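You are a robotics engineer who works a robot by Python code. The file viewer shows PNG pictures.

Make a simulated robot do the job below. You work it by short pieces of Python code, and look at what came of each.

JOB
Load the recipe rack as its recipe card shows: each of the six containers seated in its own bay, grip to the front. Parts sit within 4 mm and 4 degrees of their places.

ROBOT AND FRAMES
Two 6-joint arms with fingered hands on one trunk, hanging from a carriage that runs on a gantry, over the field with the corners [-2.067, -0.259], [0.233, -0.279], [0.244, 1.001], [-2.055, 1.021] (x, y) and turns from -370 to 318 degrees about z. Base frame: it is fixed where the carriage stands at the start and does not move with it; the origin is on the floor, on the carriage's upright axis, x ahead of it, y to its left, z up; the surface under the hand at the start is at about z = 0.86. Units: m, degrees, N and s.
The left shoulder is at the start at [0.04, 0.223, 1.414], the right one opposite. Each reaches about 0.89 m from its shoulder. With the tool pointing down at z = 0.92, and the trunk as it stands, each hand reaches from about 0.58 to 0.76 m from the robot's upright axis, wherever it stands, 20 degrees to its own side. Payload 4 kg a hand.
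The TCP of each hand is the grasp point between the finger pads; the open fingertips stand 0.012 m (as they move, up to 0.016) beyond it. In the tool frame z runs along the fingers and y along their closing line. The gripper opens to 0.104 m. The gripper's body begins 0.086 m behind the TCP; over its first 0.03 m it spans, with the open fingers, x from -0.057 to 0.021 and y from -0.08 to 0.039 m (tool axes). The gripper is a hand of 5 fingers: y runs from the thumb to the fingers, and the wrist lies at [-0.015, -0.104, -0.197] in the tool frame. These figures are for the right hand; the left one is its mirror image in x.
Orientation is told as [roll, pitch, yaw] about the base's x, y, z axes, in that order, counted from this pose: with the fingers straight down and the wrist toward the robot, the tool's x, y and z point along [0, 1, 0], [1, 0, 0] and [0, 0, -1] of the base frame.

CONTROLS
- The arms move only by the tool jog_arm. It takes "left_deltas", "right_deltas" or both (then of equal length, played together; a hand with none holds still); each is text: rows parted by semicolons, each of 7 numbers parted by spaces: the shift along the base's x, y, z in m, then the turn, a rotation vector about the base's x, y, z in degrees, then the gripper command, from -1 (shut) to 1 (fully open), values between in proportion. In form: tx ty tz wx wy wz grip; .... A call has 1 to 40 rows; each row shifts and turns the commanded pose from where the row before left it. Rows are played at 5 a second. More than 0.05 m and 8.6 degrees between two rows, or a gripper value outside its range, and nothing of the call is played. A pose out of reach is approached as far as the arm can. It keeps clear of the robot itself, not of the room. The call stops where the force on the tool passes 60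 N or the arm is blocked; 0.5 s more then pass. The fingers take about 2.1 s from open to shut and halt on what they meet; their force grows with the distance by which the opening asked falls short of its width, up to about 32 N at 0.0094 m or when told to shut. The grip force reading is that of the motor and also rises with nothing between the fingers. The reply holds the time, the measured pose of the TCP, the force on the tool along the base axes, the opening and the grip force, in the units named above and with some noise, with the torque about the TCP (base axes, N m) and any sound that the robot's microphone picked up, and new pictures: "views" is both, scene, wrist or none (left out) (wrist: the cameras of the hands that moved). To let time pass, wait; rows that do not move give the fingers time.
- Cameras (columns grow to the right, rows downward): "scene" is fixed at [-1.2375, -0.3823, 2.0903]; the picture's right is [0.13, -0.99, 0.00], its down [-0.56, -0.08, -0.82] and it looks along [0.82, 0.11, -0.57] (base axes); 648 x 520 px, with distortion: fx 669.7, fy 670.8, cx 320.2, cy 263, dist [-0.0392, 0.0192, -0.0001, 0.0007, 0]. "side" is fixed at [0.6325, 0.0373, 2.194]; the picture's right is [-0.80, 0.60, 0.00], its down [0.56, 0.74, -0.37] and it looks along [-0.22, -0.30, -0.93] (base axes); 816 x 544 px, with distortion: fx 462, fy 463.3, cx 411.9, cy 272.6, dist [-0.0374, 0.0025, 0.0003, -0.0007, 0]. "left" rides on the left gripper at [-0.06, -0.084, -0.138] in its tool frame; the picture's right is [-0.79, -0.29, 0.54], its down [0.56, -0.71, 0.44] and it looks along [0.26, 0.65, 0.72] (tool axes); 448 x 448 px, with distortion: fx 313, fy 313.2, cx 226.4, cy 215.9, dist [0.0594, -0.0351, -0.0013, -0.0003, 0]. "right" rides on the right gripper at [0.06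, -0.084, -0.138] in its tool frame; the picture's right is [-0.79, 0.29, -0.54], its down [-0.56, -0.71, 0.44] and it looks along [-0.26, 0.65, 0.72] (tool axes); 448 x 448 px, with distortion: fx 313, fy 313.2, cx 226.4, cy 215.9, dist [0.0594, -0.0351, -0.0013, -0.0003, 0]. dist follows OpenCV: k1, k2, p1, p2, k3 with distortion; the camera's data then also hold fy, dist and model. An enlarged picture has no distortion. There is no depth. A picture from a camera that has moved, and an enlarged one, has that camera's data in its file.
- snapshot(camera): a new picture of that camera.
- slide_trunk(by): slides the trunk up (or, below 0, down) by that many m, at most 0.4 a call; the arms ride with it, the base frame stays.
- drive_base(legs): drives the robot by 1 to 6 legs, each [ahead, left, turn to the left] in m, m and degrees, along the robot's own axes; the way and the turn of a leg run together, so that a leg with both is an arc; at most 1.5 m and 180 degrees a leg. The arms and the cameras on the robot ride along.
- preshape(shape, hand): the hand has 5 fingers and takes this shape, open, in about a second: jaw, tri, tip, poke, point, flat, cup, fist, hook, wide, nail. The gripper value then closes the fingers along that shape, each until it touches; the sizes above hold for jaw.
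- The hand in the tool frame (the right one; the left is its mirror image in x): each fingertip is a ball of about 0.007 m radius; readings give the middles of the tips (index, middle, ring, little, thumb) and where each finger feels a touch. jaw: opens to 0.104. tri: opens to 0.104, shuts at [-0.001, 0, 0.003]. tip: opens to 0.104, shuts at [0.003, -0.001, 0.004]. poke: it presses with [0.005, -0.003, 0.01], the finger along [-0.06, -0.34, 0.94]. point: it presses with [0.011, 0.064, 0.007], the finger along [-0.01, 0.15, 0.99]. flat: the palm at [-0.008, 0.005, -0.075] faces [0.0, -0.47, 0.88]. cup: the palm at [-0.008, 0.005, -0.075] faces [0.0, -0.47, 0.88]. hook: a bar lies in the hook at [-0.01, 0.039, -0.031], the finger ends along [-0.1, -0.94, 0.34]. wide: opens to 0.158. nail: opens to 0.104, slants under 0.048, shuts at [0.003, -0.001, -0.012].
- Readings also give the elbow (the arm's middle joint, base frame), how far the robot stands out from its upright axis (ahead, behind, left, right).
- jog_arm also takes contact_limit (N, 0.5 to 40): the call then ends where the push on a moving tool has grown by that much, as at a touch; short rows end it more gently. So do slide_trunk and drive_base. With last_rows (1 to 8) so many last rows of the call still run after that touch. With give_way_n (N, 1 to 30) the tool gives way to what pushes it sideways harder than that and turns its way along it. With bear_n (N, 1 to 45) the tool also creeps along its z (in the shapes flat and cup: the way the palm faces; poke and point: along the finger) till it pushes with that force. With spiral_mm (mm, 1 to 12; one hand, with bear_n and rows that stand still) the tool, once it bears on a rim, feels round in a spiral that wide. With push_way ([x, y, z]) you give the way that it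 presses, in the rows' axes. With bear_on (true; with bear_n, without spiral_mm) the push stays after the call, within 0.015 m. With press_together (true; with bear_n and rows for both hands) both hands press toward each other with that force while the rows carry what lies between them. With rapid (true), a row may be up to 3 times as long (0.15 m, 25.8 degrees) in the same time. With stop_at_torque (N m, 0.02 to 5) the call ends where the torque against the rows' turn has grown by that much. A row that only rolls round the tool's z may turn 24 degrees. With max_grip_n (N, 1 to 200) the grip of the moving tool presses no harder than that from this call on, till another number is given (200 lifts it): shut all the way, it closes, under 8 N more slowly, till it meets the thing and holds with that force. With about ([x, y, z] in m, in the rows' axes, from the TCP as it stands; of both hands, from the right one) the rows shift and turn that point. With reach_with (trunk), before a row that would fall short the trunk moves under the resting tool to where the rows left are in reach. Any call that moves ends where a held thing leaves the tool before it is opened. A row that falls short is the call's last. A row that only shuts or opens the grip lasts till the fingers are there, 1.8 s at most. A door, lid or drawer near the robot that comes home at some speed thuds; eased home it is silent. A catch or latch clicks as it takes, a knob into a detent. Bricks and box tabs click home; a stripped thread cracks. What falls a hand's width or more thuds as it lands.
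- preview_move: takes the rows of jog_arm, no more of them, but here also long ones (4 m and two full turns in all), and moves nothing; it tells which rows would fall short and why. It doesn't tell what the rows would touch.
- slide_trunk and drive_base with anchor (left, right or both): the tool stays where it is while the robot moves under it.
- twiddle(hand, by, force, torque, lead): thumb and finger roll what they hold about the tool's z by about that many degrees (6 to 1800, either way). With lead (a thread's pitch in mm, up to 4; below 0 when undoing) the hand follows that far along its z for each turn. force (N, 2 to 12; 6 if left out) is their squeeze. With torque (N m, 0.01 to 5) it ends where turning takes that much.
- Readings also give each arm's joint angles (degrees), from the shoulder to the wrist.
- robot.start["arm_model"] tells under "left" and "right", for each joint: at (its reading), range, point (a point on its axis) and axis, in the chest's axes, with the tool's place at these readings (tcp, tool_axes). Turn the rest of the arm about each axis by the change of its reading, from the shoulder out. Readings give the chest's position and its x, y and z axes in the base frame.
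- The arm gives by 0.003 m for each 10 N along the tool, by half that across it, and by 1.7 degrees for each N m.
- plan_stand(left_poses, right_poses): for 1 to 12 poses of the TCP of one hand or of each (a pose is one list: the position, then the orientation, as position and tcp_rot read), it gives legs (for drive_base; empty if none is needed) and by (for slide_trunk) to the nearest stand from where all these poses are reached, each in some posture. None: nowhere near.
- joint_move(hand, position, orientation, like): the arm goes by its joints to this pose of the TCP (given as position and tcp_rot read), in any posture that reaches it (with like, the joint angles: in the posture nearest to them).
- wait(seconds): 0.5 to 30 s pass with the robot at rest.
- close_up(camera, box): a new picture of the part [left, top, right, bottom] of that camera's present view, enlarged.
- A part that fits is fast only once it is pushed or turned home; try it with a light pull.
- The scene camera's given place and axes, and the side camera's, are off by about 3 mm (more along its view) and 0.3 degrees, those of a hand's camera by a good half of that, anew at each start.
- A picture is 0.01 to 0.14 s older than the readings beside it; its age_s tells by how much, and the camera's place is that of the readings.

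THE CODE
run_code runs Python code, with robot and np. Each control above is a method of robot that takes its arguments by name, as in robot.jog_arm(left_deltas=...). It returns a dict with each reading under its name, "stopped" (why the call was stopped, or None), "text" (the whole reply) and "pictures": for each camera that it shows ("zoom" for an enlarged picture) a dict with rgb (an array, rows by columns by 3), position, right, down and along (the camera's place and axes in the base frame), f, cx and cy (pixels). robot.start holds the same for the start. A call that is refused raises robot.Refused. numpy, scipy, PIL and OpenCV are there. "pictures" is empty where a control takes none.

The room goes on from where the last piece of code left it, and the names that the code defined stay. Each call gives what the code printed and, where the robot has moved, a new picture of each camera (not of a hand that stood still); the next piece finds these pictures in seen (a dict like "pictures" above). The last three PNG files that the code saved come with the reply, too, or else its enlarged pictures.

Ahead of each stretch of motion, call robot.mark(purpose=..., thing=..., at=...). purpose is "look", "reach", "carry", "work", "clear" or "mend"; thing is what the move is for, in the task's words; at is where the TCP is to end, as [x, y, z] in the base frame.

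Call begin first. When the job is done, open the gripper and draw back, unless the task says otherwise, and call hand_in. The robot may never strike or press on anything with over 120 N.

Request:
begin()

```text
The code runs in /workdir/runs/start0.
t: 0.0
left_position: [0.6201, -0.0489, 1.4802]
left_tcp_rot: [0.3, -0.1, 0.2]
left_contact_force: [0.7, 0.3, 0.0]
left_wrist_torque: [0.02, -0.01, 0.0]
left_opening: 0.1037
left_grip_force: 0.1
left_shape: jaw
left_fingertips: [[-0.0113, 0.0588, 0.0036], [0.0101, 0.058, 0.0038], [0.0309, 0.0583, 0.0002], [0.0551, 0.0554, -0.0186], [-0.0001, -0.0592, 0.002]]
left_joint angles: [87.4, -22.6, 0.0, 63.3, 163.9, 114.9, -169.2]
left_elbow: [0.3589, 0.0926, 1.4289]
right_position: [0.2411, -0.2931, 1.4253]
right_tcp_rot: [-0.1, 0.0, 0.0]
right_contact_force: [0.3, -0.5, 0.4]
right_wrist_torque: [-0.01, 0.03, 0.02]
right_opening: 0.1037
right_grip_force: 0.0
right_shape: jaw
right_fingertips: [[0.0114, 0.058, 0.0026], [-0.0104, 0.0587, 0.0033], [-0.0313, 0.0598, -0.0012], [-0.0546, 0.0549, -0.0182], [-0.0002, -0.0587, 0.0025]]
right_joint angles: [49.8, 110.9, 0.0, 136.7, -66.3, 84.2, -136.9]
right_elbow: [-0.0333, -0.5453, 1.5171]
trunk travel left (down, up): [-0.587, 0.213]
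robot x, y, heading: [-0.0018, 0.0001, -0.3]
stands out: [0.696, 0.112, 0.296, 0.625]
chest position: [0.0003, -0.0007, 1.4127]
chest axes: [[1.0, 0.0, 0.0], [0.0, 1.0, 0.0], [0.0, 0.0, 1.0]]
at 0 s; pictures: scene, right, left, side
```

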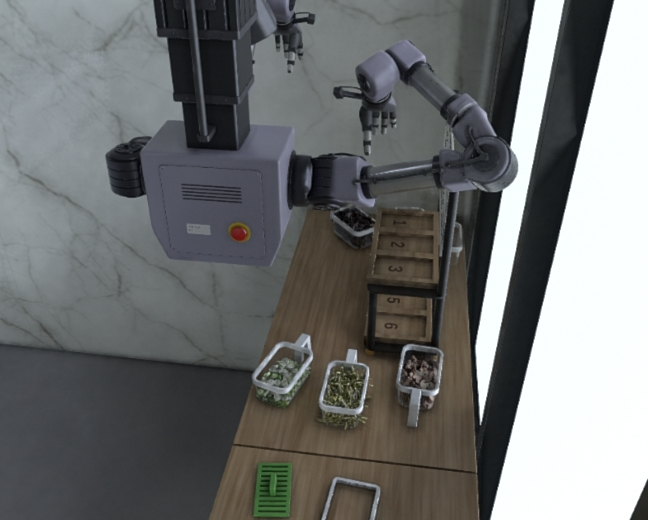

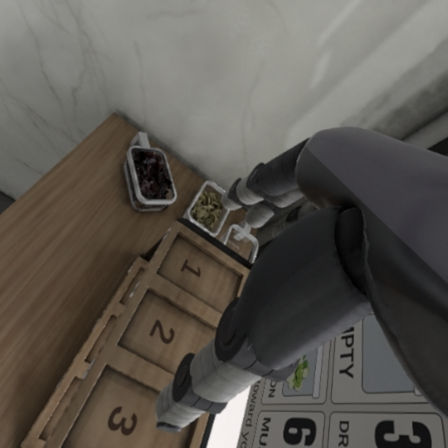

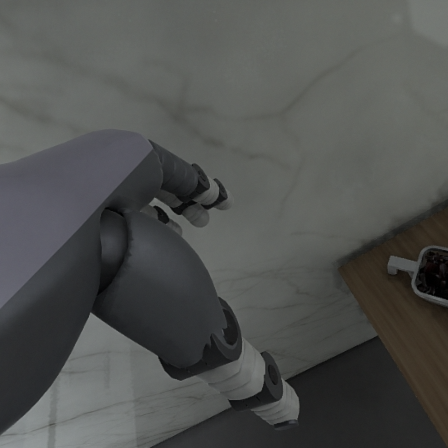

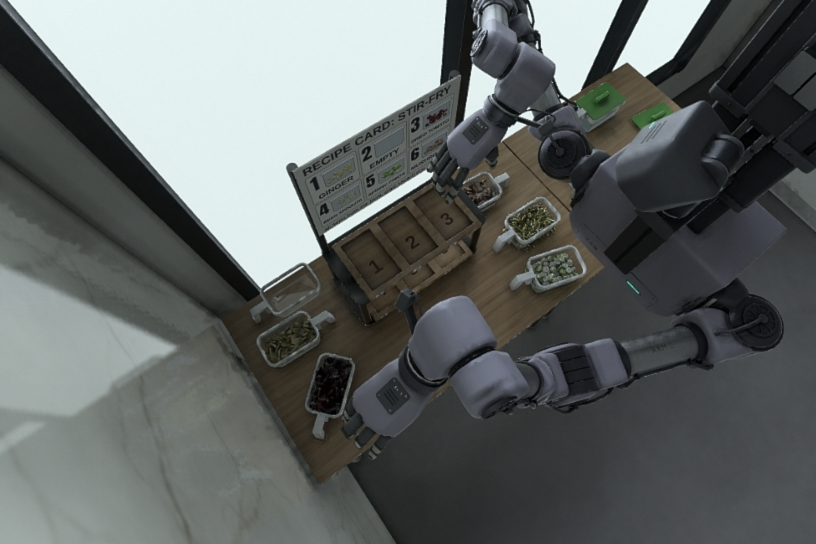

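```python
from PIL import Image
import cv2, json
print(robot.start.keys())
print(json.dumps(robot.start['arm_model'],default=str))
for k,v in robot.start['pictures'].items():
    print(k,{a:(b if a!='rgb' else b.shape) for a,b in v.items()})
def zoom(cam,box,name=None):
    r=robot.close_up(camera=cam,box=box)
    p=r['pictures']['zoom']
    if name: Image.fromarray(p['rgb']).save(name)
    return p
z1=zoom('side',[285,65,475,245],'z1.png')
z2=zoom('side',[235,250,385,450],'z2.png')
z3=zoom('side',[450,160,600,310],'z3.png')
print({a:(b if a!='rgb' else b.shape) for a,b in z1.items()})
```

```text
dict_keys(['stopped', 'text', 't', 'left_position', 'left_tcp_rot', 'left_contact_force', 'left_wrist_torque', 'left_opening', 'left_grip_force', 'left_shape', 'left_fingertips', 'left_joint angles', 'left_elbow', 'right_position', 'right_tcp_rot', 'right_contact_force', 'right_wrist_torque', 'right_opening', 'right_grip_force', 'right_shape', 'right_fingertips', 'right_joint angles', 'right_elbow', 'trunk travel left (down, up)', 'robot x, y, heading', 'stands out', 'chest position', 'chest axes', 'pictures', 'arm_model'])
{"left": {"at": [87.39, -22.57, 0.0, 63.3, 163.86, 114.91, -169.21], "range": [[-66.0, 170.0], [-23.0, 147.0], [0.0, 0.0], [2.0, 144.0], [-164.0, 164.0], [-115.0, 115.0], [-172.0, 172.0]], "point": [[0.04, 0.1524, 0.0], [0.04, 0.223, 0.0], [0.1352, 0.1834, -0.0043], [0.3588, 0.0909, 0.0158], [0.4281, 0.0635, 0.0874], [0.5147, -0.0342, 0.2635], [0.5479, -0.0338, 0.2197]], "axis": [[0.0, -1.0, 0.0], [0.0455, 0.0, 0.999], [0.0, 0.0, 0.0], [-0.3833, -0.9234, 0.0174], [-0.4551, 0.1724, -0.8736], [0.1449, 0.9823, 0.1184], [-0.6052, -0.0067, 0.796]], "slides": [false, false, false, false, false, false, false], "tcp": [0.62, -0.0477, 0.0666], "tool_axes": [[-0.0042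, 1.0, 0.0053], [1.0, 0.0042, 0.0043], [0.0043, 0.0053, -1.0]]}, "right": {"at": [49.8, 110.95, 0.0, 136.68, -66.29, 84.15, -136.93], "range": [[-66.0, 170.0], [-23.0, 147.0], [0.0, 0.0], [2.0, 144.0], [-164.0, 164.0], [-115.0, 115.0], [-172.0, 172.0]], "point": [[0.04, -0.1523, 0.0], [0.04, -0.223, 0.0], [0.0118, -0.3194, 0.0238], [-0.0344, -0.5444, 0.1026], [0.0375, -0.4966, 0.1594], [0.1381, -0.3082, 0.2084], [0.1713, -0.3082, 0.1645]], "axis": [[0.0, -1.0, 0.0], [-0.6455, 0.0, -0.7638], [0.0, 0.0, 0.0], [-0.7133, 0.3575, 0.6028], [0.6415, 0.6794, 0.3561], [-0.5453, 0.7304, -0.4113], [0.6021, -0.0001, -0.7984]], "slides": [false, false, false, false, false, false, false], "tcp": [0.2427, -0.2932, 0.0112], "tool_axes": [[0.0, 1.0, -0.0001], [1.0, 0.0, 0.0004], [0.0004, -0.0001, -1.0]]}}
scene {'position': array([-1.2375, -0.3823,  2.0903]), 'right': array([ 0.1341, -0.991 ,  0.    ]), 'down': array([-0.561 , -0.0759, -0.8243]), 'along': array([ 0.8169,  0.1105, -0.5661]), 'f': 669.7, 'cx': 320.2, 'cy': 263.0, 'fy': 670.8, 'dist': array([-0.0392,  0.0192, -0.0001,  0.0007,  0.    ]), 'model': 'radial', 'age_s': 0.05, 'rgb': (520, 648, 3)}
right {'position': array([ 0.1609, -0.2327,  1.563 ]), 'right': array([ 0.2877, -0.7884,  0.5437]), 'down': array([-0.7051, -0.5586, -0.437 ]), 'along': array([ 0.6482, -0.2577, -0.7165]), 'f': 313.0, 'cx': 226.4, 'cy': 215.9, 'fy': 313.2, 'dist': array([ 0.0594, -0.0351, -0.0013, -0.0003,  0.    ]), 'model': 'radial', 'age_s': 0.025, 'rgb': (448, 448, 3)}
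left {'position': array([ 0.5356, -0.1082,  1.6176]), 'right': array([-0.2832, -0.7867, -0.5486]), 'down': array([-0.7064,  0.558 , -0.4356]), 'along': array([ 0.6488,  0.2642, -0.7137]), 'f': 313.0, 'cx': 226.4, 'cy': 215.9, 'fy': 313.2, 'dist': array([ 0.0594, -0.0351, -0.0013, -0.0003,  0.    ]), 'model': 'radial', 'age_s': 0.028, 'rgb': (448, 448, 3)}
side {'position': array([0.6325, 0.0373, 2.194 ]), 'right': array([-0.8006,  0.5992,  0.    ]), 'down': array([ 0.557 ,  0.7443, -0.3686]), 'along': array([-0.2208, -0.2951, -0.9296]), 'f': 462.0, 'cx': 411.9, 'cy': 272.6, 'fy': 463.3, 'dist': array([-0.0374,  0.0025,  0.0003, -0.0007,  0.    ]), 'model': 'radial', 'age_s': 0.026, 'rgb': (544, 816, 3)}
{'position': array([0.6325, 0.0373, 2.194 ]), 'right': array([-0.8006,  0.5992,  0.    ]), 'down': array([ 0.557 ,  0.7443, -0.3686]), 'along': array([-0.2208, -0.2951, -0.9296]), 'f': 1378.0, 'cx': 503.8, 'cy': 623.9, 'age_s': 0.026, 'rgb': (542, 816, 3)}
at 0 s; pictures: z1.png, z2.png, z3.png
```

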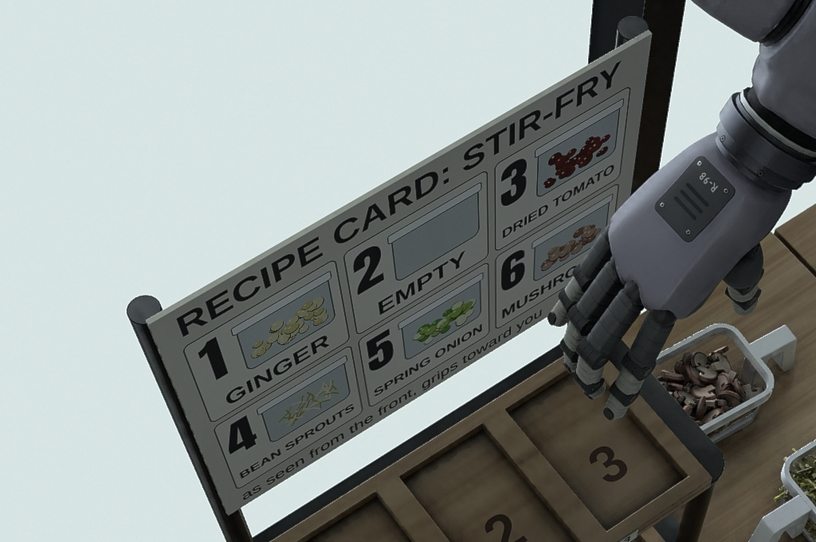

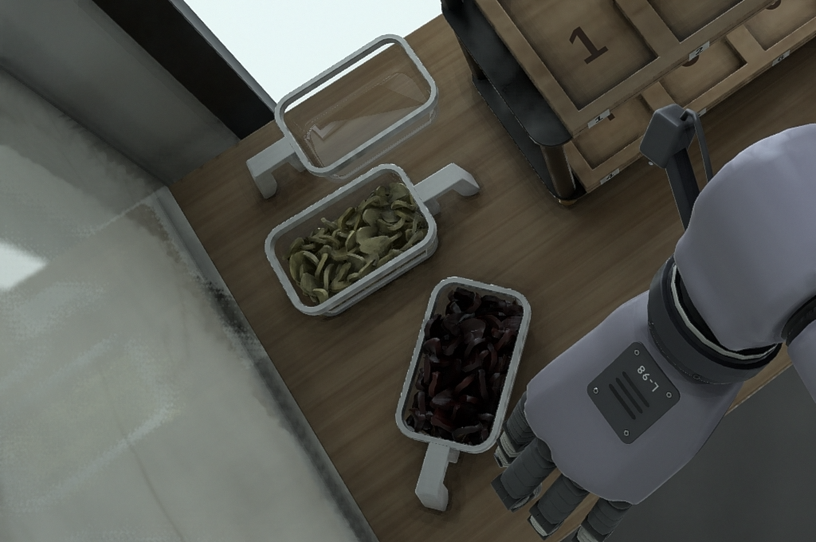

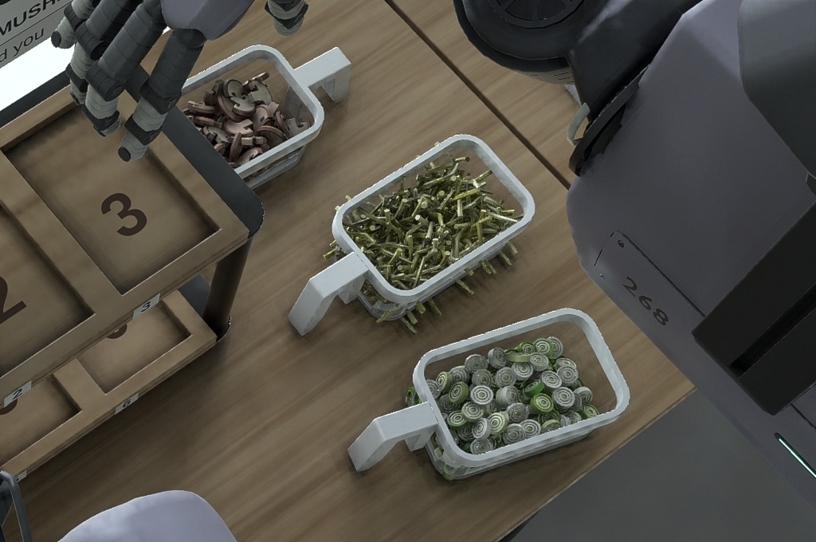

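```python
z4=zoom('scene',[340,195,480,365],'z4.png')
z5=zoom('scene',[240,325,460,440],'z5.png')
z6=zoom('side',[315,170,495,335],'z6.png')
```

```text
at 0 s; pictures: z4.png, z5.png, z6.png
```

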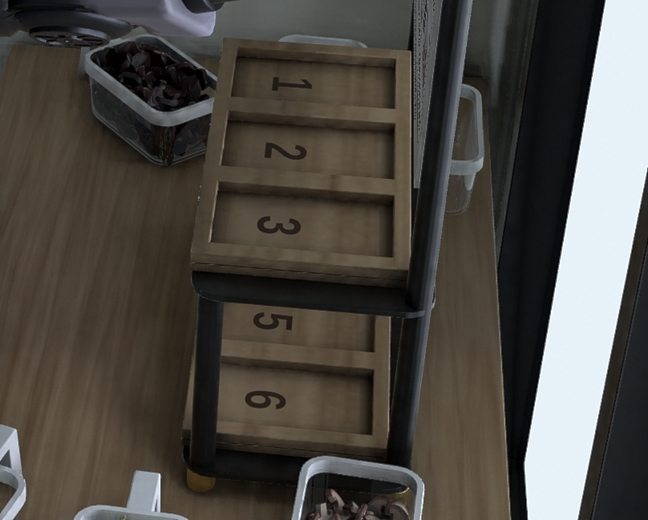

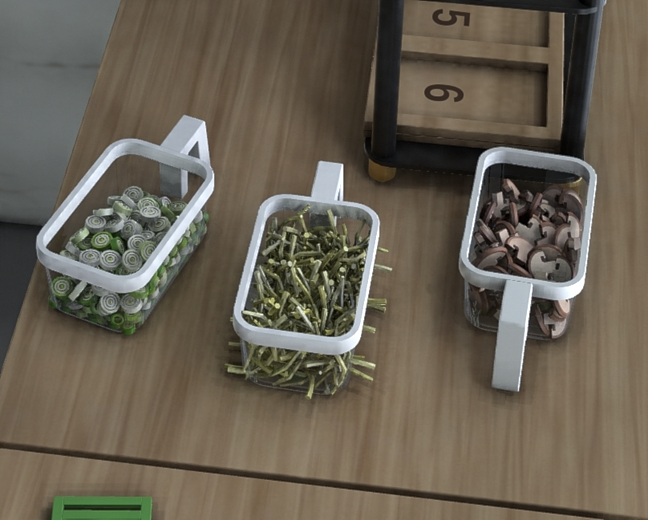

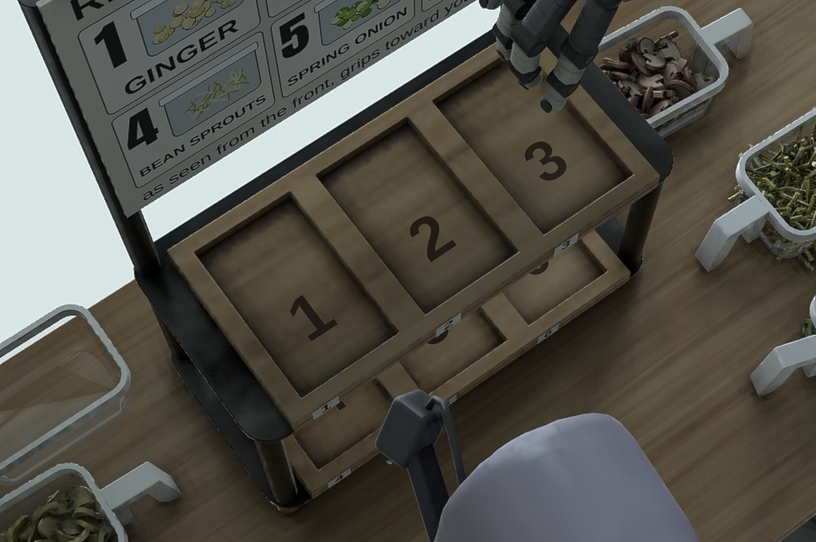

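```python
def ray(p,u,v):
    if 'dist' in p and p.get('dist') is not None:
        K=np.array([[p['f'],0,p['cx']],[0,p.get('fy',p['f']),p['cy']],[0,0,1.]])
        x,y=cv2.undistortPoints(np.array([[[u,v]]],float),K,np.array(p['dist'],float))[0,0]
    else:
        x=(u-p['cx'])/p['f']; y=(v-p['cy'])/p.get('fy',p['f'])
    d=x*np.array(p['right'])+y*np.array(p['down'])+np.array(p['along'])
    return np.array(p['position']),d/np.linalg.norm(d)
def atz(p,u,v,z):
    o,d=ray(p,u,v); return o+d*(z-o[2])/d[2]
def tri(*obs):
    A=np.zeros((3,3));b=np.zeros(3);R=[]
    for p,u,v in obs:
        o,d=ray(p,u,v);M=np.eye(3)-np.outer(d,d);A+=M;b+=M@o;R.append((o,M))
    X=np.linalg.solve(A,b)
    return X,[round(float(np.linalg.norm(M@(X-o))),4) for o,M in R]
def proj(p,X):
    X=np.atleast_2d(np.array(X,float))-np.array(p['position'])
    x=X@np.array(p['right']);y=X@np.array(p['down']);z=X@np.array(p['along'])
    x=x/z;y=y/z
    if 'dist' in p and p.get('dist') is not None:
        k1,k2,p1,p2,k3=p['dist'];r2=x*x+y*y
        s=1+k1*r2+k2*r2**2+k3*r2**3
        x,y=x*s+2*p1*x*y+p2*(r2+2*x*x),y*s+p1*(r2+2*y*y)+2*p2*x*y
    return np.stack([x*p['f']+p['cx'],y*p.get('fy',p['f'])+p['cy']],1)
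np.set_printoptions(precision=4,suppress=True,linewidth=150)
# top of upper tier
for nm,a,b in [('outer front x+',(224,38),(292,431)),('outer back x+',(411,51),(168,250)),('outer front x-',(191,260),(661,181)),
   ('b1 f+',(237,55),(303,397)),('b1 b+',(395,57),(194,255)),('b1 f-',(230,97),(399,331)),('b1 b-',(395,107),(289,192)),
   ('b2 f+',(227,112),(425,314)),('b2 b+',(395,123),(315,175)),('b2 f-',(220,166),(518,252)),('b2 b-',(394,179),(409,117)),
   ('b3 f+',(217,182),(543,235)),('b3 b+',(394,195),(433,101)),('b3 f-',(210,241),(634,175))]:
    print(nm,*tri((z4,*a),(z6,*b)))
a1=zoom('scene',[355,200,450,300],'a1.png')
a2=zoom('scene',[355,280,450,365],'a2.png')
a3=zoom('side',[380,220,490,300],'a3.png')
```

```text
outer front x+ [ 0.5029 -0.3154  1.0989] [0.0034, 0.0034]
outer back x+ [ 0.4956 -0.4959  1.1025] [0.0025, 0.0025]
outer front x- [ 0.1395 -0.3121  1.0934] [0.0029, 0.0029]
b1 f+ [ 0.4797 -0.3318  1.0952] [0.0012, 0.0012]
b1 b+ [ 0.4816 -0.4803  1.1026] [0.0029, 0.0029]
b1 f- [ 0.3899 -0.3298  1.1019] [0.0016, 0.0016]
b1 b- [ 0.3896 -0.4803  1.1031] [0.0024, 0.0024]
b2 f+ [ 0.3649 -0.329   1.1009] [0.0012, 0.0012]
b2 b+ [ 0.3637 -0.4806  1.102 ] [0.0022, 0.0022]
b2 f- [ 0.2741 -0.3281  1.1007] [0.0017, 0.0017]
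b2 b- [ 0.2709 -0.4788  1.1019] [0.0027, 0.0027]
b3 f+ [ 0.2488 -0.3276  1.1005] [0.0013, 0.0013]
b3 b+ [ 0.246  -0.4788  1.1018] [0.0026, 0.0026]
b3 f- [ 0.1571 -0.3265  1.1017] [0.0026, 0.0026]
at 0 s; pictures: a1.png, a2.png, a3.png
```

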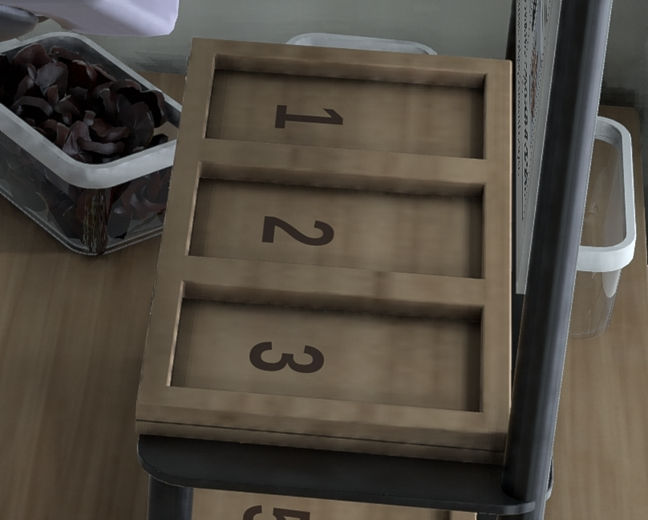

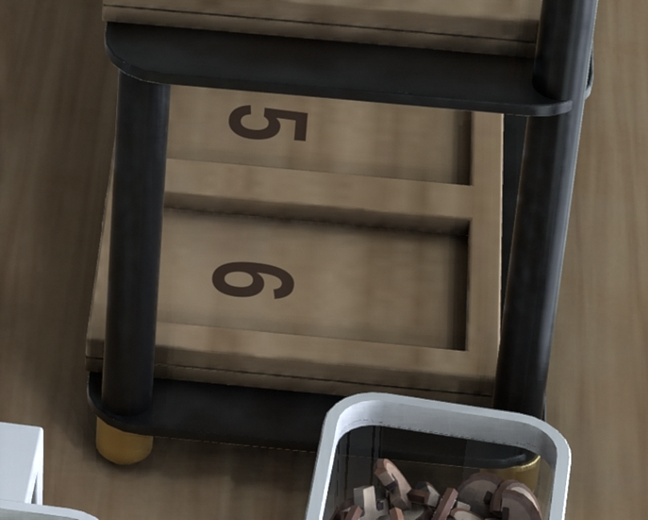

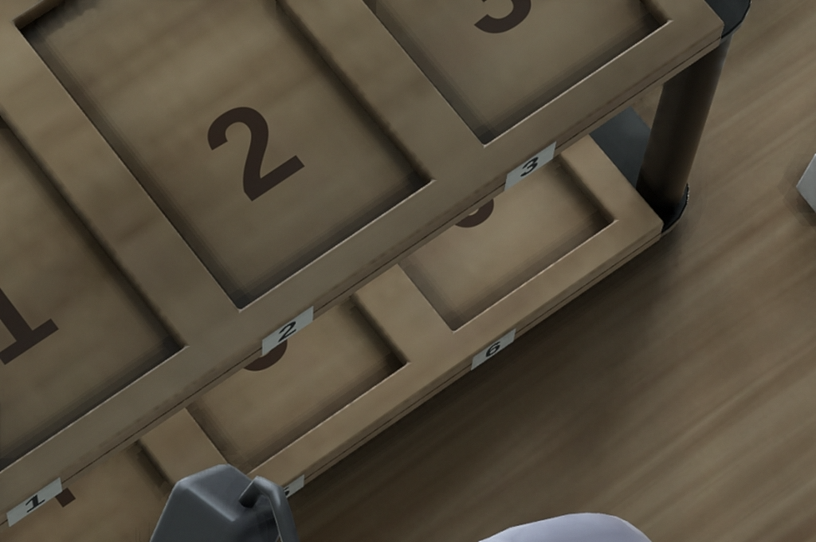

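```python
for nm,a,b in [('lower outer f-',(86,340),(663,222))]:
    print(nm,*tri((a2,*a),(a3,*b)))
print(atz(a2,468,218,0.9),atz(a2,467,350,0.9),atz(a3,618,221,0.9),atz(a3,454,331,0.9),atz(a3,410,363,0.9))
c1=zoom('scene',[235,325,345,413],'c1.png')
c2=zoom('side',[480,225,616,316],'c2.png')
c3=zoom('scene',[365,340,475,428],'c3.png')
```

```text
lower outer f- [ 0.1403 -0.3128  0.9089] [0.0011, 0.0011]
[ 0.2605 -0.481   0.9   ] [ 0.1671 -0.481   0.9   ] [ 0.1527 -0.3267  0.9   ] [ 0.2453 -0.3289  0.9   ] [ 0.2704 -0.3286  0.9   ]
at 0 s; pictures: c1.png, c2.png, c3.png
```

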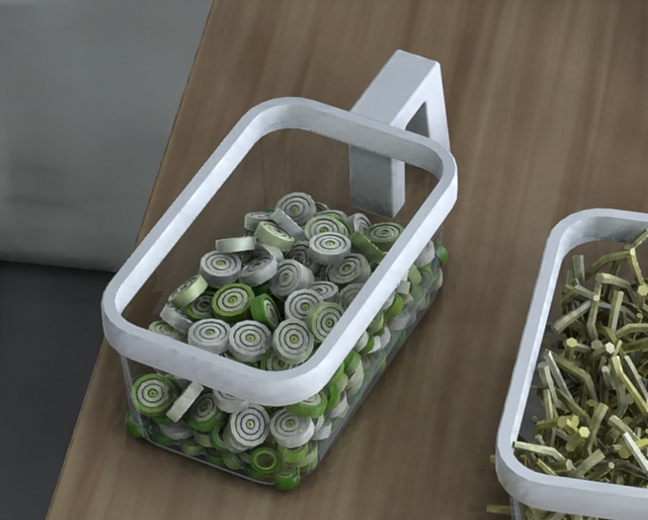

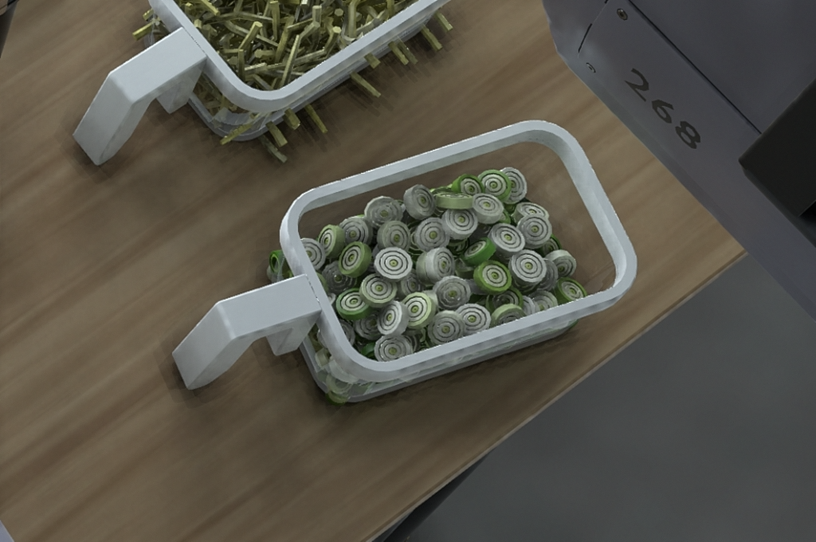

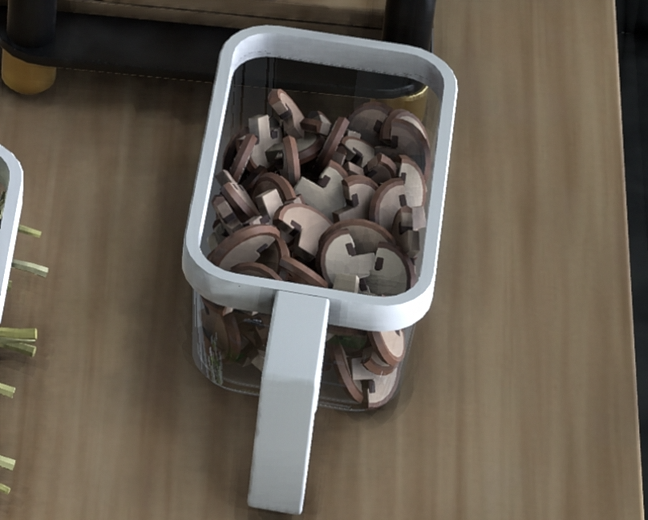

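```python
for nm,a,b in [('bend L',(398,49),(232,338)),('bend R',(440,63),(216,302)),('root L',(349,111),(323,310)),('root R',(403,129),(305,274))]:
    print(nm,*tri((c1,*a),(c2,*b)))
c4=zoom('side',[440,150,576,241],'c4.png')
c5=zoom('scene',[290,343,400,431],'c5.png')
c6=zoom('side',[230,255,366,346],'c6.png')
```

```text
bend L [ 0.1002 -0.1532  0.9334] [0.0008, 0.0008]
bend R [ 0.0937 -0.1728  0.9328] [0.0013, 0.0013]
root L [ 0.0549 -0.1379  0.9341] [0.0014, 0.0014]
root R [ 0.0484 -0.1604  0.9316] [0.004, 0.004]
at 0 s; pictures: c4.png, c5.png, c6.png
```

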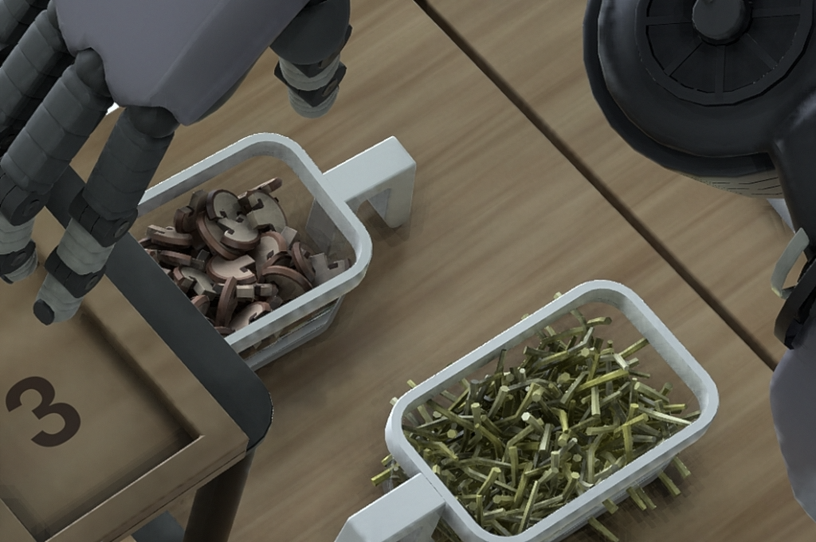

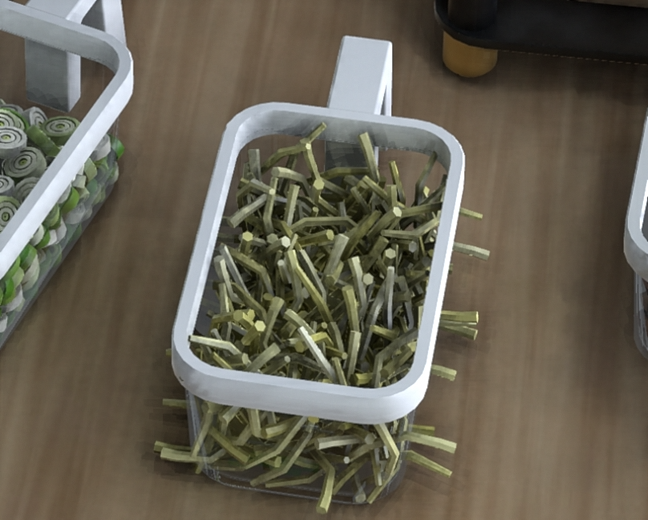

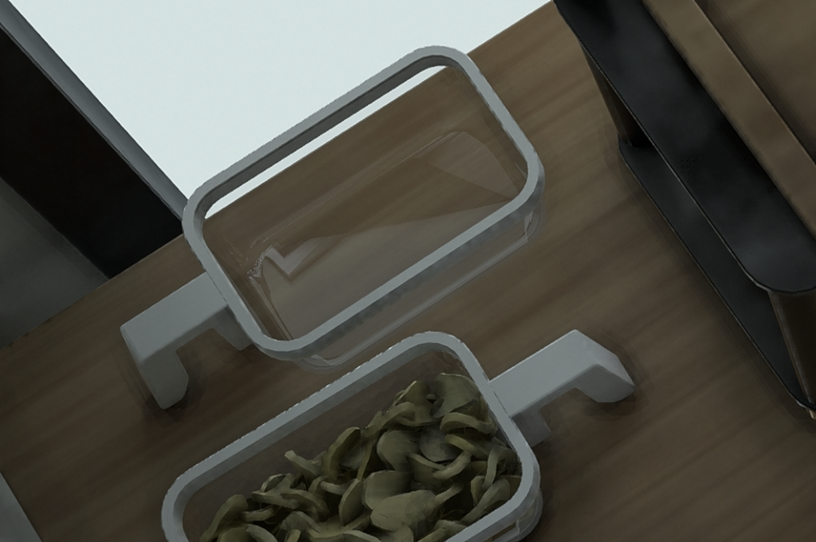

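```python
for nm,a,b in [('m bend L',(262,372),(415,167)),('m bend R',(319,380),(394,136)),('m tip L',(248,503),(410,224)),('m root R',(328,297),(321,172)),('m root L',(277,290),(343,203))]:
    print(nm,*tri((c3,*a),(c4,*b)))
for nm,a,b in [('s bend L',(343,35),(128,100)),('s bend R',(391,42),(110,72))]:
    print(nm,*tri((c5,*a),(c2,*b)))
def ortho(p,x0,x1,y0,y1,z,res=0.0004,grid=0.02):
    # image: right = -x (as seen from the front, looking -y) ; down = +y
    xs=np.arange(x1,x0,-res);ys=np.arange(y0,y1,res)
    Xg,Yg=np.meshgrid(xs,ys)
    uv=proj(p,np.stack([Xg.ravel(),Yg.ravel(),np.full(Xg.size,z)],1)).astype(np.float32)
    im=cv2.remap(p['rgb'],uv[:,0].reshape(Xg.shape),uv[:,1].reshape(Xg.shape),cv2.INTER_CUBIC)
    im=np.ascontiguousarray(im)
    if grid:
        for x in np.arange(np.ceil(x0/grid)*grid,x1,grid):
            u=int(round((x1-x)/res));cv2.line(im,(u,0),(u,8),(255,255,0),1);cv2.putText(im,'%.2f'%x,(u-14,20),0,0.33,(255,255,0),1)
            for y in np.arange(np.ceil(y0/grid)*grid,y1,grid):
                v=int(round((y-y0)/res));cv2.circle(im,(u,v),1,(255,0,0),-1)
        for y in np.arange(np.ceil(y0/grid)*grid,y1,grid):
            v=int(round((y-y0)/res));cv2.line(im,(0,v),(8,v),(255,255,0),1);cv2.putText(im,'%.2f'%y,(10,v+3),0,0.33,(255,255,0),1)
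    return im
def bright(im,g=0.7): return (255*(im/255.)**g).astype(np.uint8)
Image.fromarray(bright(ortho(z3,-0.14,0.16,-0.52,-0.05,0.934,0.0005))).save('o1.png')
Image.fromarray(bright(ortho(z5,-0.14,0.16,-0.52,-0.05,0.934,0.0005))).save('o2.png')
Image.fromarray(bright(ortho(z2,0.52,0.86,-0.62,-0.15,0.934,0.0005))).save('o3.png')
```

```text
m bend L [-0.114  -0.4395  0.9321] [0.0022, 0.0022]
m bend R [-0.1171 -0.4614  0.9335] [0.0029, 0.0029]
m tip L [-0.1249 -0.4381  0.8675] [0.0032, 0.0032]
m root R [-0.0702 -0.466   0.9339] [0.0013, 0.0013]
m root L [-0.0678 -0.445   0.9324] [0.0017, 0.0017]
s bend L [ 0.0559 -0.2808  0.933 ] [0.0005, 0.0005]
s bend R [ 0.0532 -0.3002  0.9332] [0.0015, 0.0015]
at 0 s; pictures: o1.png, o2.png, o3.png
```

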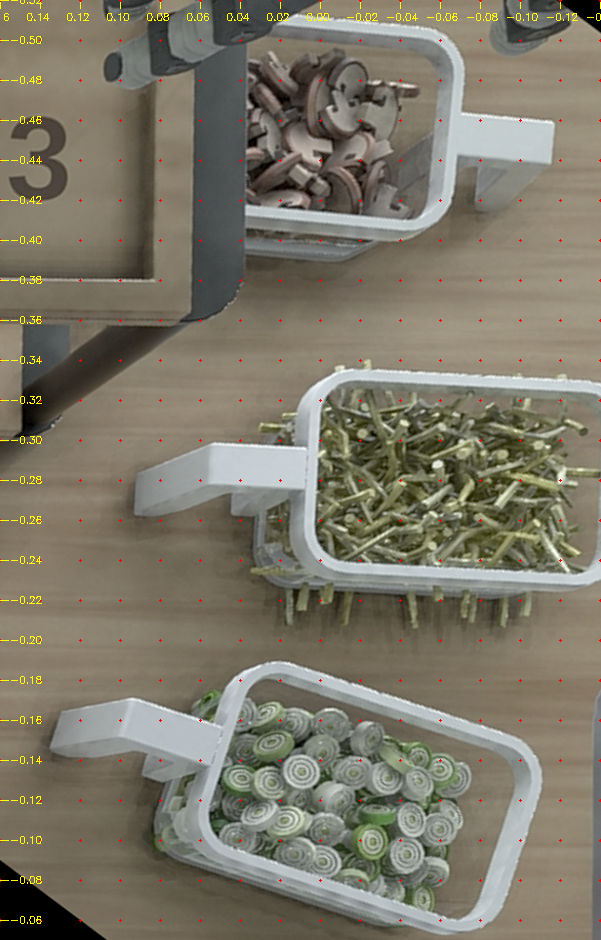

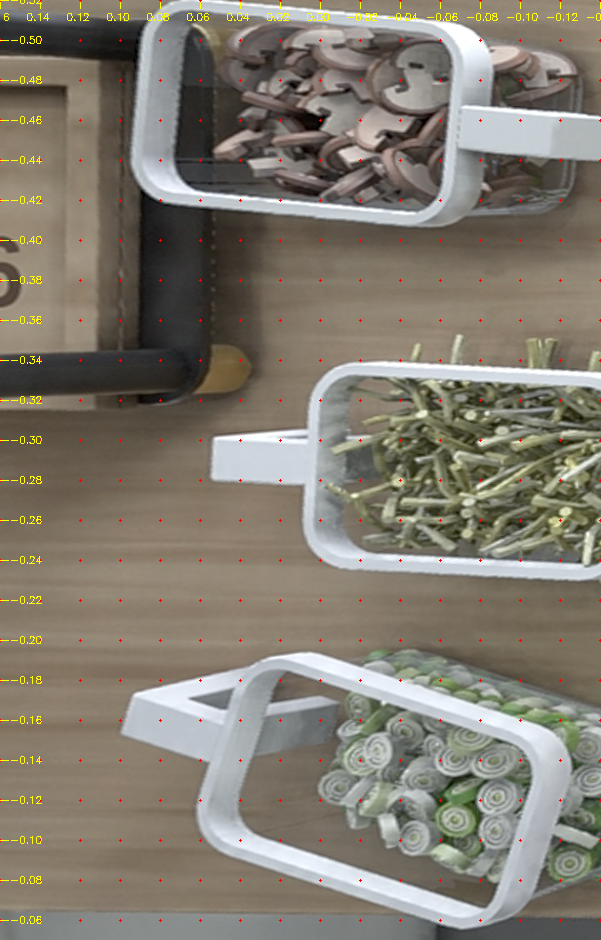

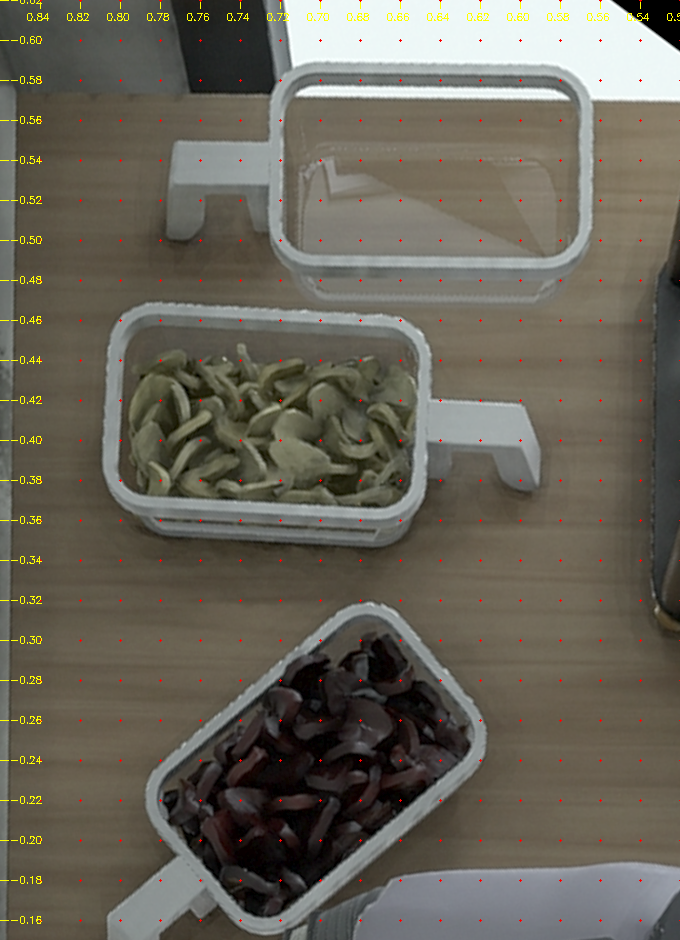

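```python
S0=robot.start['pictures']
d1=zoom('scene',[320,30,530,200],'d1.png')
d2=zoom('side',[330,280,560,470],'d2.png')
d3=zoom('side',[400,0,640,200],'d3.png')
# table edge / seam
print('seam front',tri((S0['scene'],233,445),(z3,693,388)))
for z in (0.85,0.856,0.86):
    print(z,'front far',atz(S0['side'],316,484,z),'back far',atz(S0['side'],218,317,z),'scene',atz(z4,10,45,z),atz(z4,487,78,z), 'right cam',atz(S0['right'],114,112,z),'left cam',atz(S0['left'],339,268,z))
print('corner',tri((z4,10,45),(S0['side'],316,484),(S0['right'],114,112),(S0['left'],339,268)))
print('post foot',atz(a2,124,445,0.862),atz(a2,128,400,0.885))
```

```text
seam front (array([-0.2012, -0.036 ,  0.8243]), [0.005, 0.005])
0.85 front far [ 0.8808 -0.0579  0.85  ] back far [ 0.8705 -0.6261  0.85  ] scene [ 0.891  -0.0467  0.85  ] [ 0.8895 -0.6162  0.85  ] right cam [ 0.8839 -0.0424  0.85  ] left cam [ 0.8726 -0.0491  0.85  ]
0.856 front far [ 0.8797 -0.0575  0.856 ] back far [ 0.8694 -0.6231  0.856 ] scene [ 0.8807 -0.0483  0.856 ] [ 0.8792 -0.615   0.856 ] right cam [ 0.8778 -0.044   0.856 ] left cam [ 0.87   -0.0496  0.856 ]
0.86 front far [ 0.879  -0.0572  0.86  ] back far [ 0.8687 -0.6211  0.86  ] scene [ 0.8738 -0.0494  0.86  ] [ 0.8724 -0.6143  0.86  ] right cam [ 0.8737 -0.0451  0.86  ] left cam [ 0.8682 -0.0499  0.86  ]
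corner (array([ 0.8732, -0.0505,  0.8607]), [0.001, 0.0087, 0.0051, 0.0049])
post foot [ 0.1269 -0.3337  0.862 ] [ 0.1309 -0.3342  0.885 ]
at 0 s; pictures: d1.png, d2.png, d3.png
```

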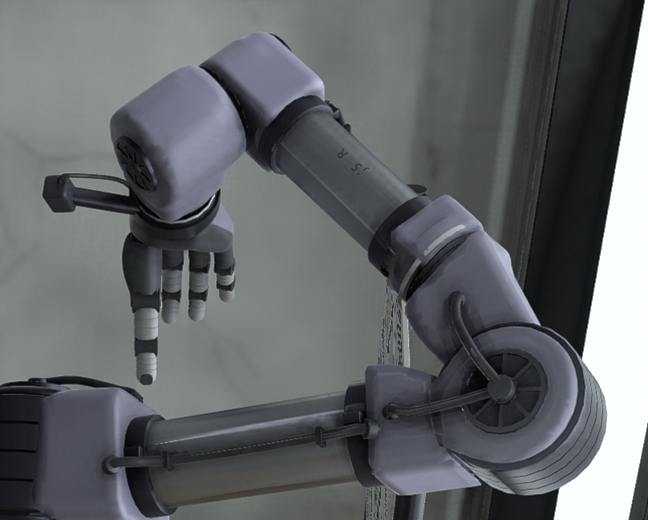

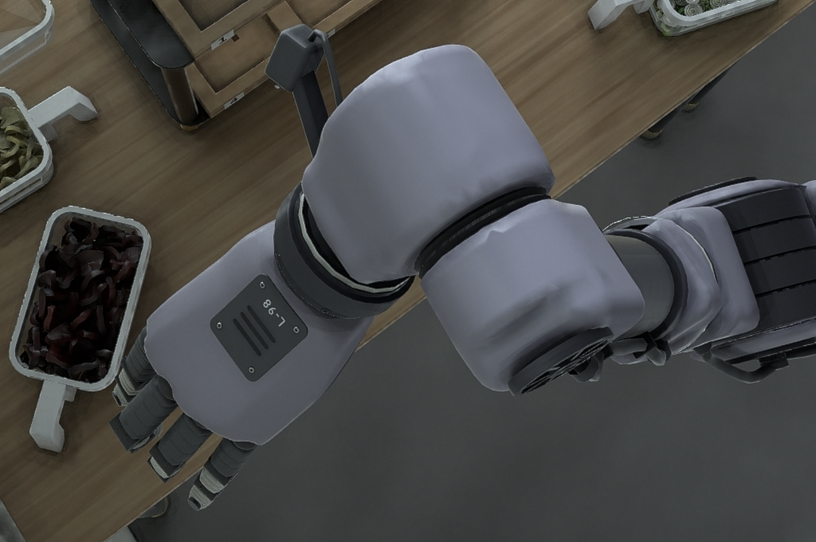

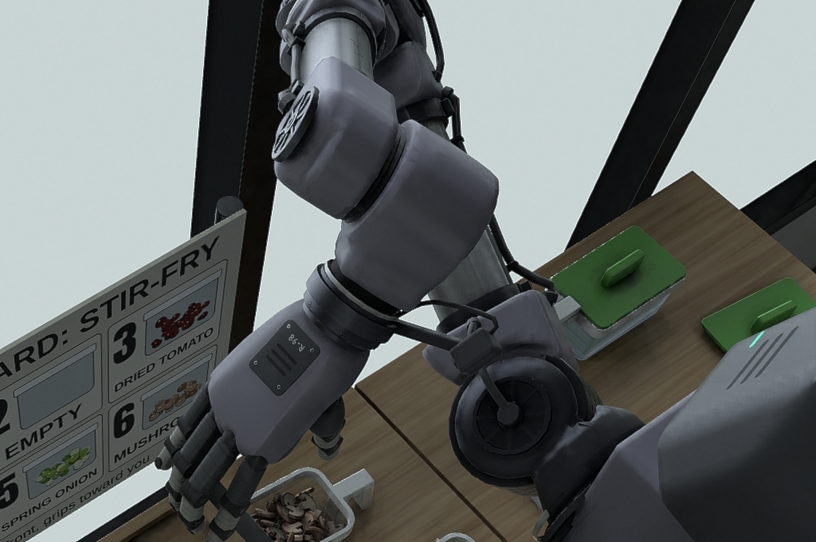

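```python
from scipy.spatial.transform import Rotation as Rot, Slerp
from scipy.optimize import least_squares
AM=robot.start['arm_model']
def rotm(a,th):
    a=np.array(a,float);n=np.linalg.norm(a)
    if n<1e-9: return np.eye(3)
    a=a/n;K=np.array([[0,-a[2],a[1]],[a[2],0,-a[0]],[-a[1],a[0],0]])
    return np.eye(3)+np.sin(th)*K+(1-np.cos(th))*K@K
ARM={}
for h in AM:
    m=AM[h]
    ax=np.array(m['axis'],float)
    for i in range(7):
        if np.linalg.norm(ax[i])>0: ax[i]/=np.linalg.norm(ax[i])
    T=np.array(m['tool_axes']).T
    U,_,Vt=np.linalg.svd(T);T=U@Vt
    ARM[h]=dict(at=np.array(m['at']),lo=np.array(m['range'])[:,0],hi=np.array(m['range'])[:,1],pt=np.array(m['point']),ax=ax,tcp=np.array(m['tcp']),T=T)
def fk(h,q):
    A=ARM[h];R=np.eye(3);t=np.zeros(3);P=[];X=[]
    for i in range(7):
        P.append(R@A['pt'][i]+t);X.append(R@A['ax'][i])
        if i==2: continue
        Ri=rotm(A['ax'][i],np.radians(q[i]-A['at'][i]))
        t=t+R@(A['pt'][i]-Ri@A['pt'][i]);R=R@Ri
    return R@A['tcp']+t,R@A['T'],np.array(P),np.array(X)
R0=np.array([[0,1,0],[1,0,0],[0,0,-1.]]).T
def rpy2R(r): return Rot.from_euler('xyz',r,degrees=True).as_matrix()@R0
def R2rpy(R): return Rot.from_matrix(R@R0.T).as_euler('xyz',degrees=True)
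for h in ARM:
    p,R,P,X=fk(h,[0,0,0,0,0,0,0]);print(h,'zero pose',p,'\n',R,'\n',P,'\n',X)
    p,R,P,X=fk(h,ARM[h]['at']);print(R2rpy(R))
e1=zoom('scene',[325,75,435,163],'e1.png')
e2=zoom('side',[415,105,530,205],'e2.png')
e3=zoom('scene',[235,0,345,88],'e3.png')
```

```text
left zero pose [ 0.0049  0.2706 -0.8734] 
 [[-0.      0.7987 -0.6018]
 [ 1.      0.0002  0.0001]
 [ 0.0002 -0.6018 -0.7987]] 
 [[ 0.04    0.1524  0.    ]
 [ 0.04    0.223   0.    ]
 [ 0.04    0.223  -0.1032]
 [ 0.0703  0.223  -0.3441]
 [ 0.04    0.223  -0.4429]
 [ 0.0401  0.2856 -0.653 ]
 [ 0.0402  0.2856 -0.708 ]] 
 [[ 0.     -1.      0.    ]
 [ 1.      0.      0.    ]
 [ 0.      0.      0.    ]
 [-0.0001 -1.     -0.0001]
 [-0.0001 -0.0001  1.    ]
 [ 0.0001 -1.     -0.0002]
 [-0.     -0.0002  1.    ]]
[ 0.3031 -0.247   0.24  ]
right zero pose [ 0.0048 -0.2705 -0.8734] 
 [[ 0.0002  0.7987 -0.6018]
 [ 1.     -0.0001  0.0002]
 [ 0.0001 -0.6018 -0.7987]] 
 [[ 0.04   -0.1523  0.    ]
 [ 0.04   -0.223   0.    ]
 [ 0.04   -0.223  -0.1032]
 [ 0.0703 -0.223  -0.3442]
 [ 0.0401 -0.223  -0.443 ]
 [ 0.0401 -0.2856 -0.653 ]
 [ 0.0401 -0.2856 -0.708 ]] 
 [[ 0.     -1.      0.    ]
 [-1.      0.      0.    ]
 [ 0.      0.      0.    ]
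 [-0.     -1.     -0.0001]
 [-0.      0.0001 -1.    ]
 [-0.0001 -1.     -0.0001]
 [ 0.      0.0001 -1.    ]]
[-0.0057 -0.0229  0.    ]
at 0 s; pictures: e1.png, e2.png, e3.png
```

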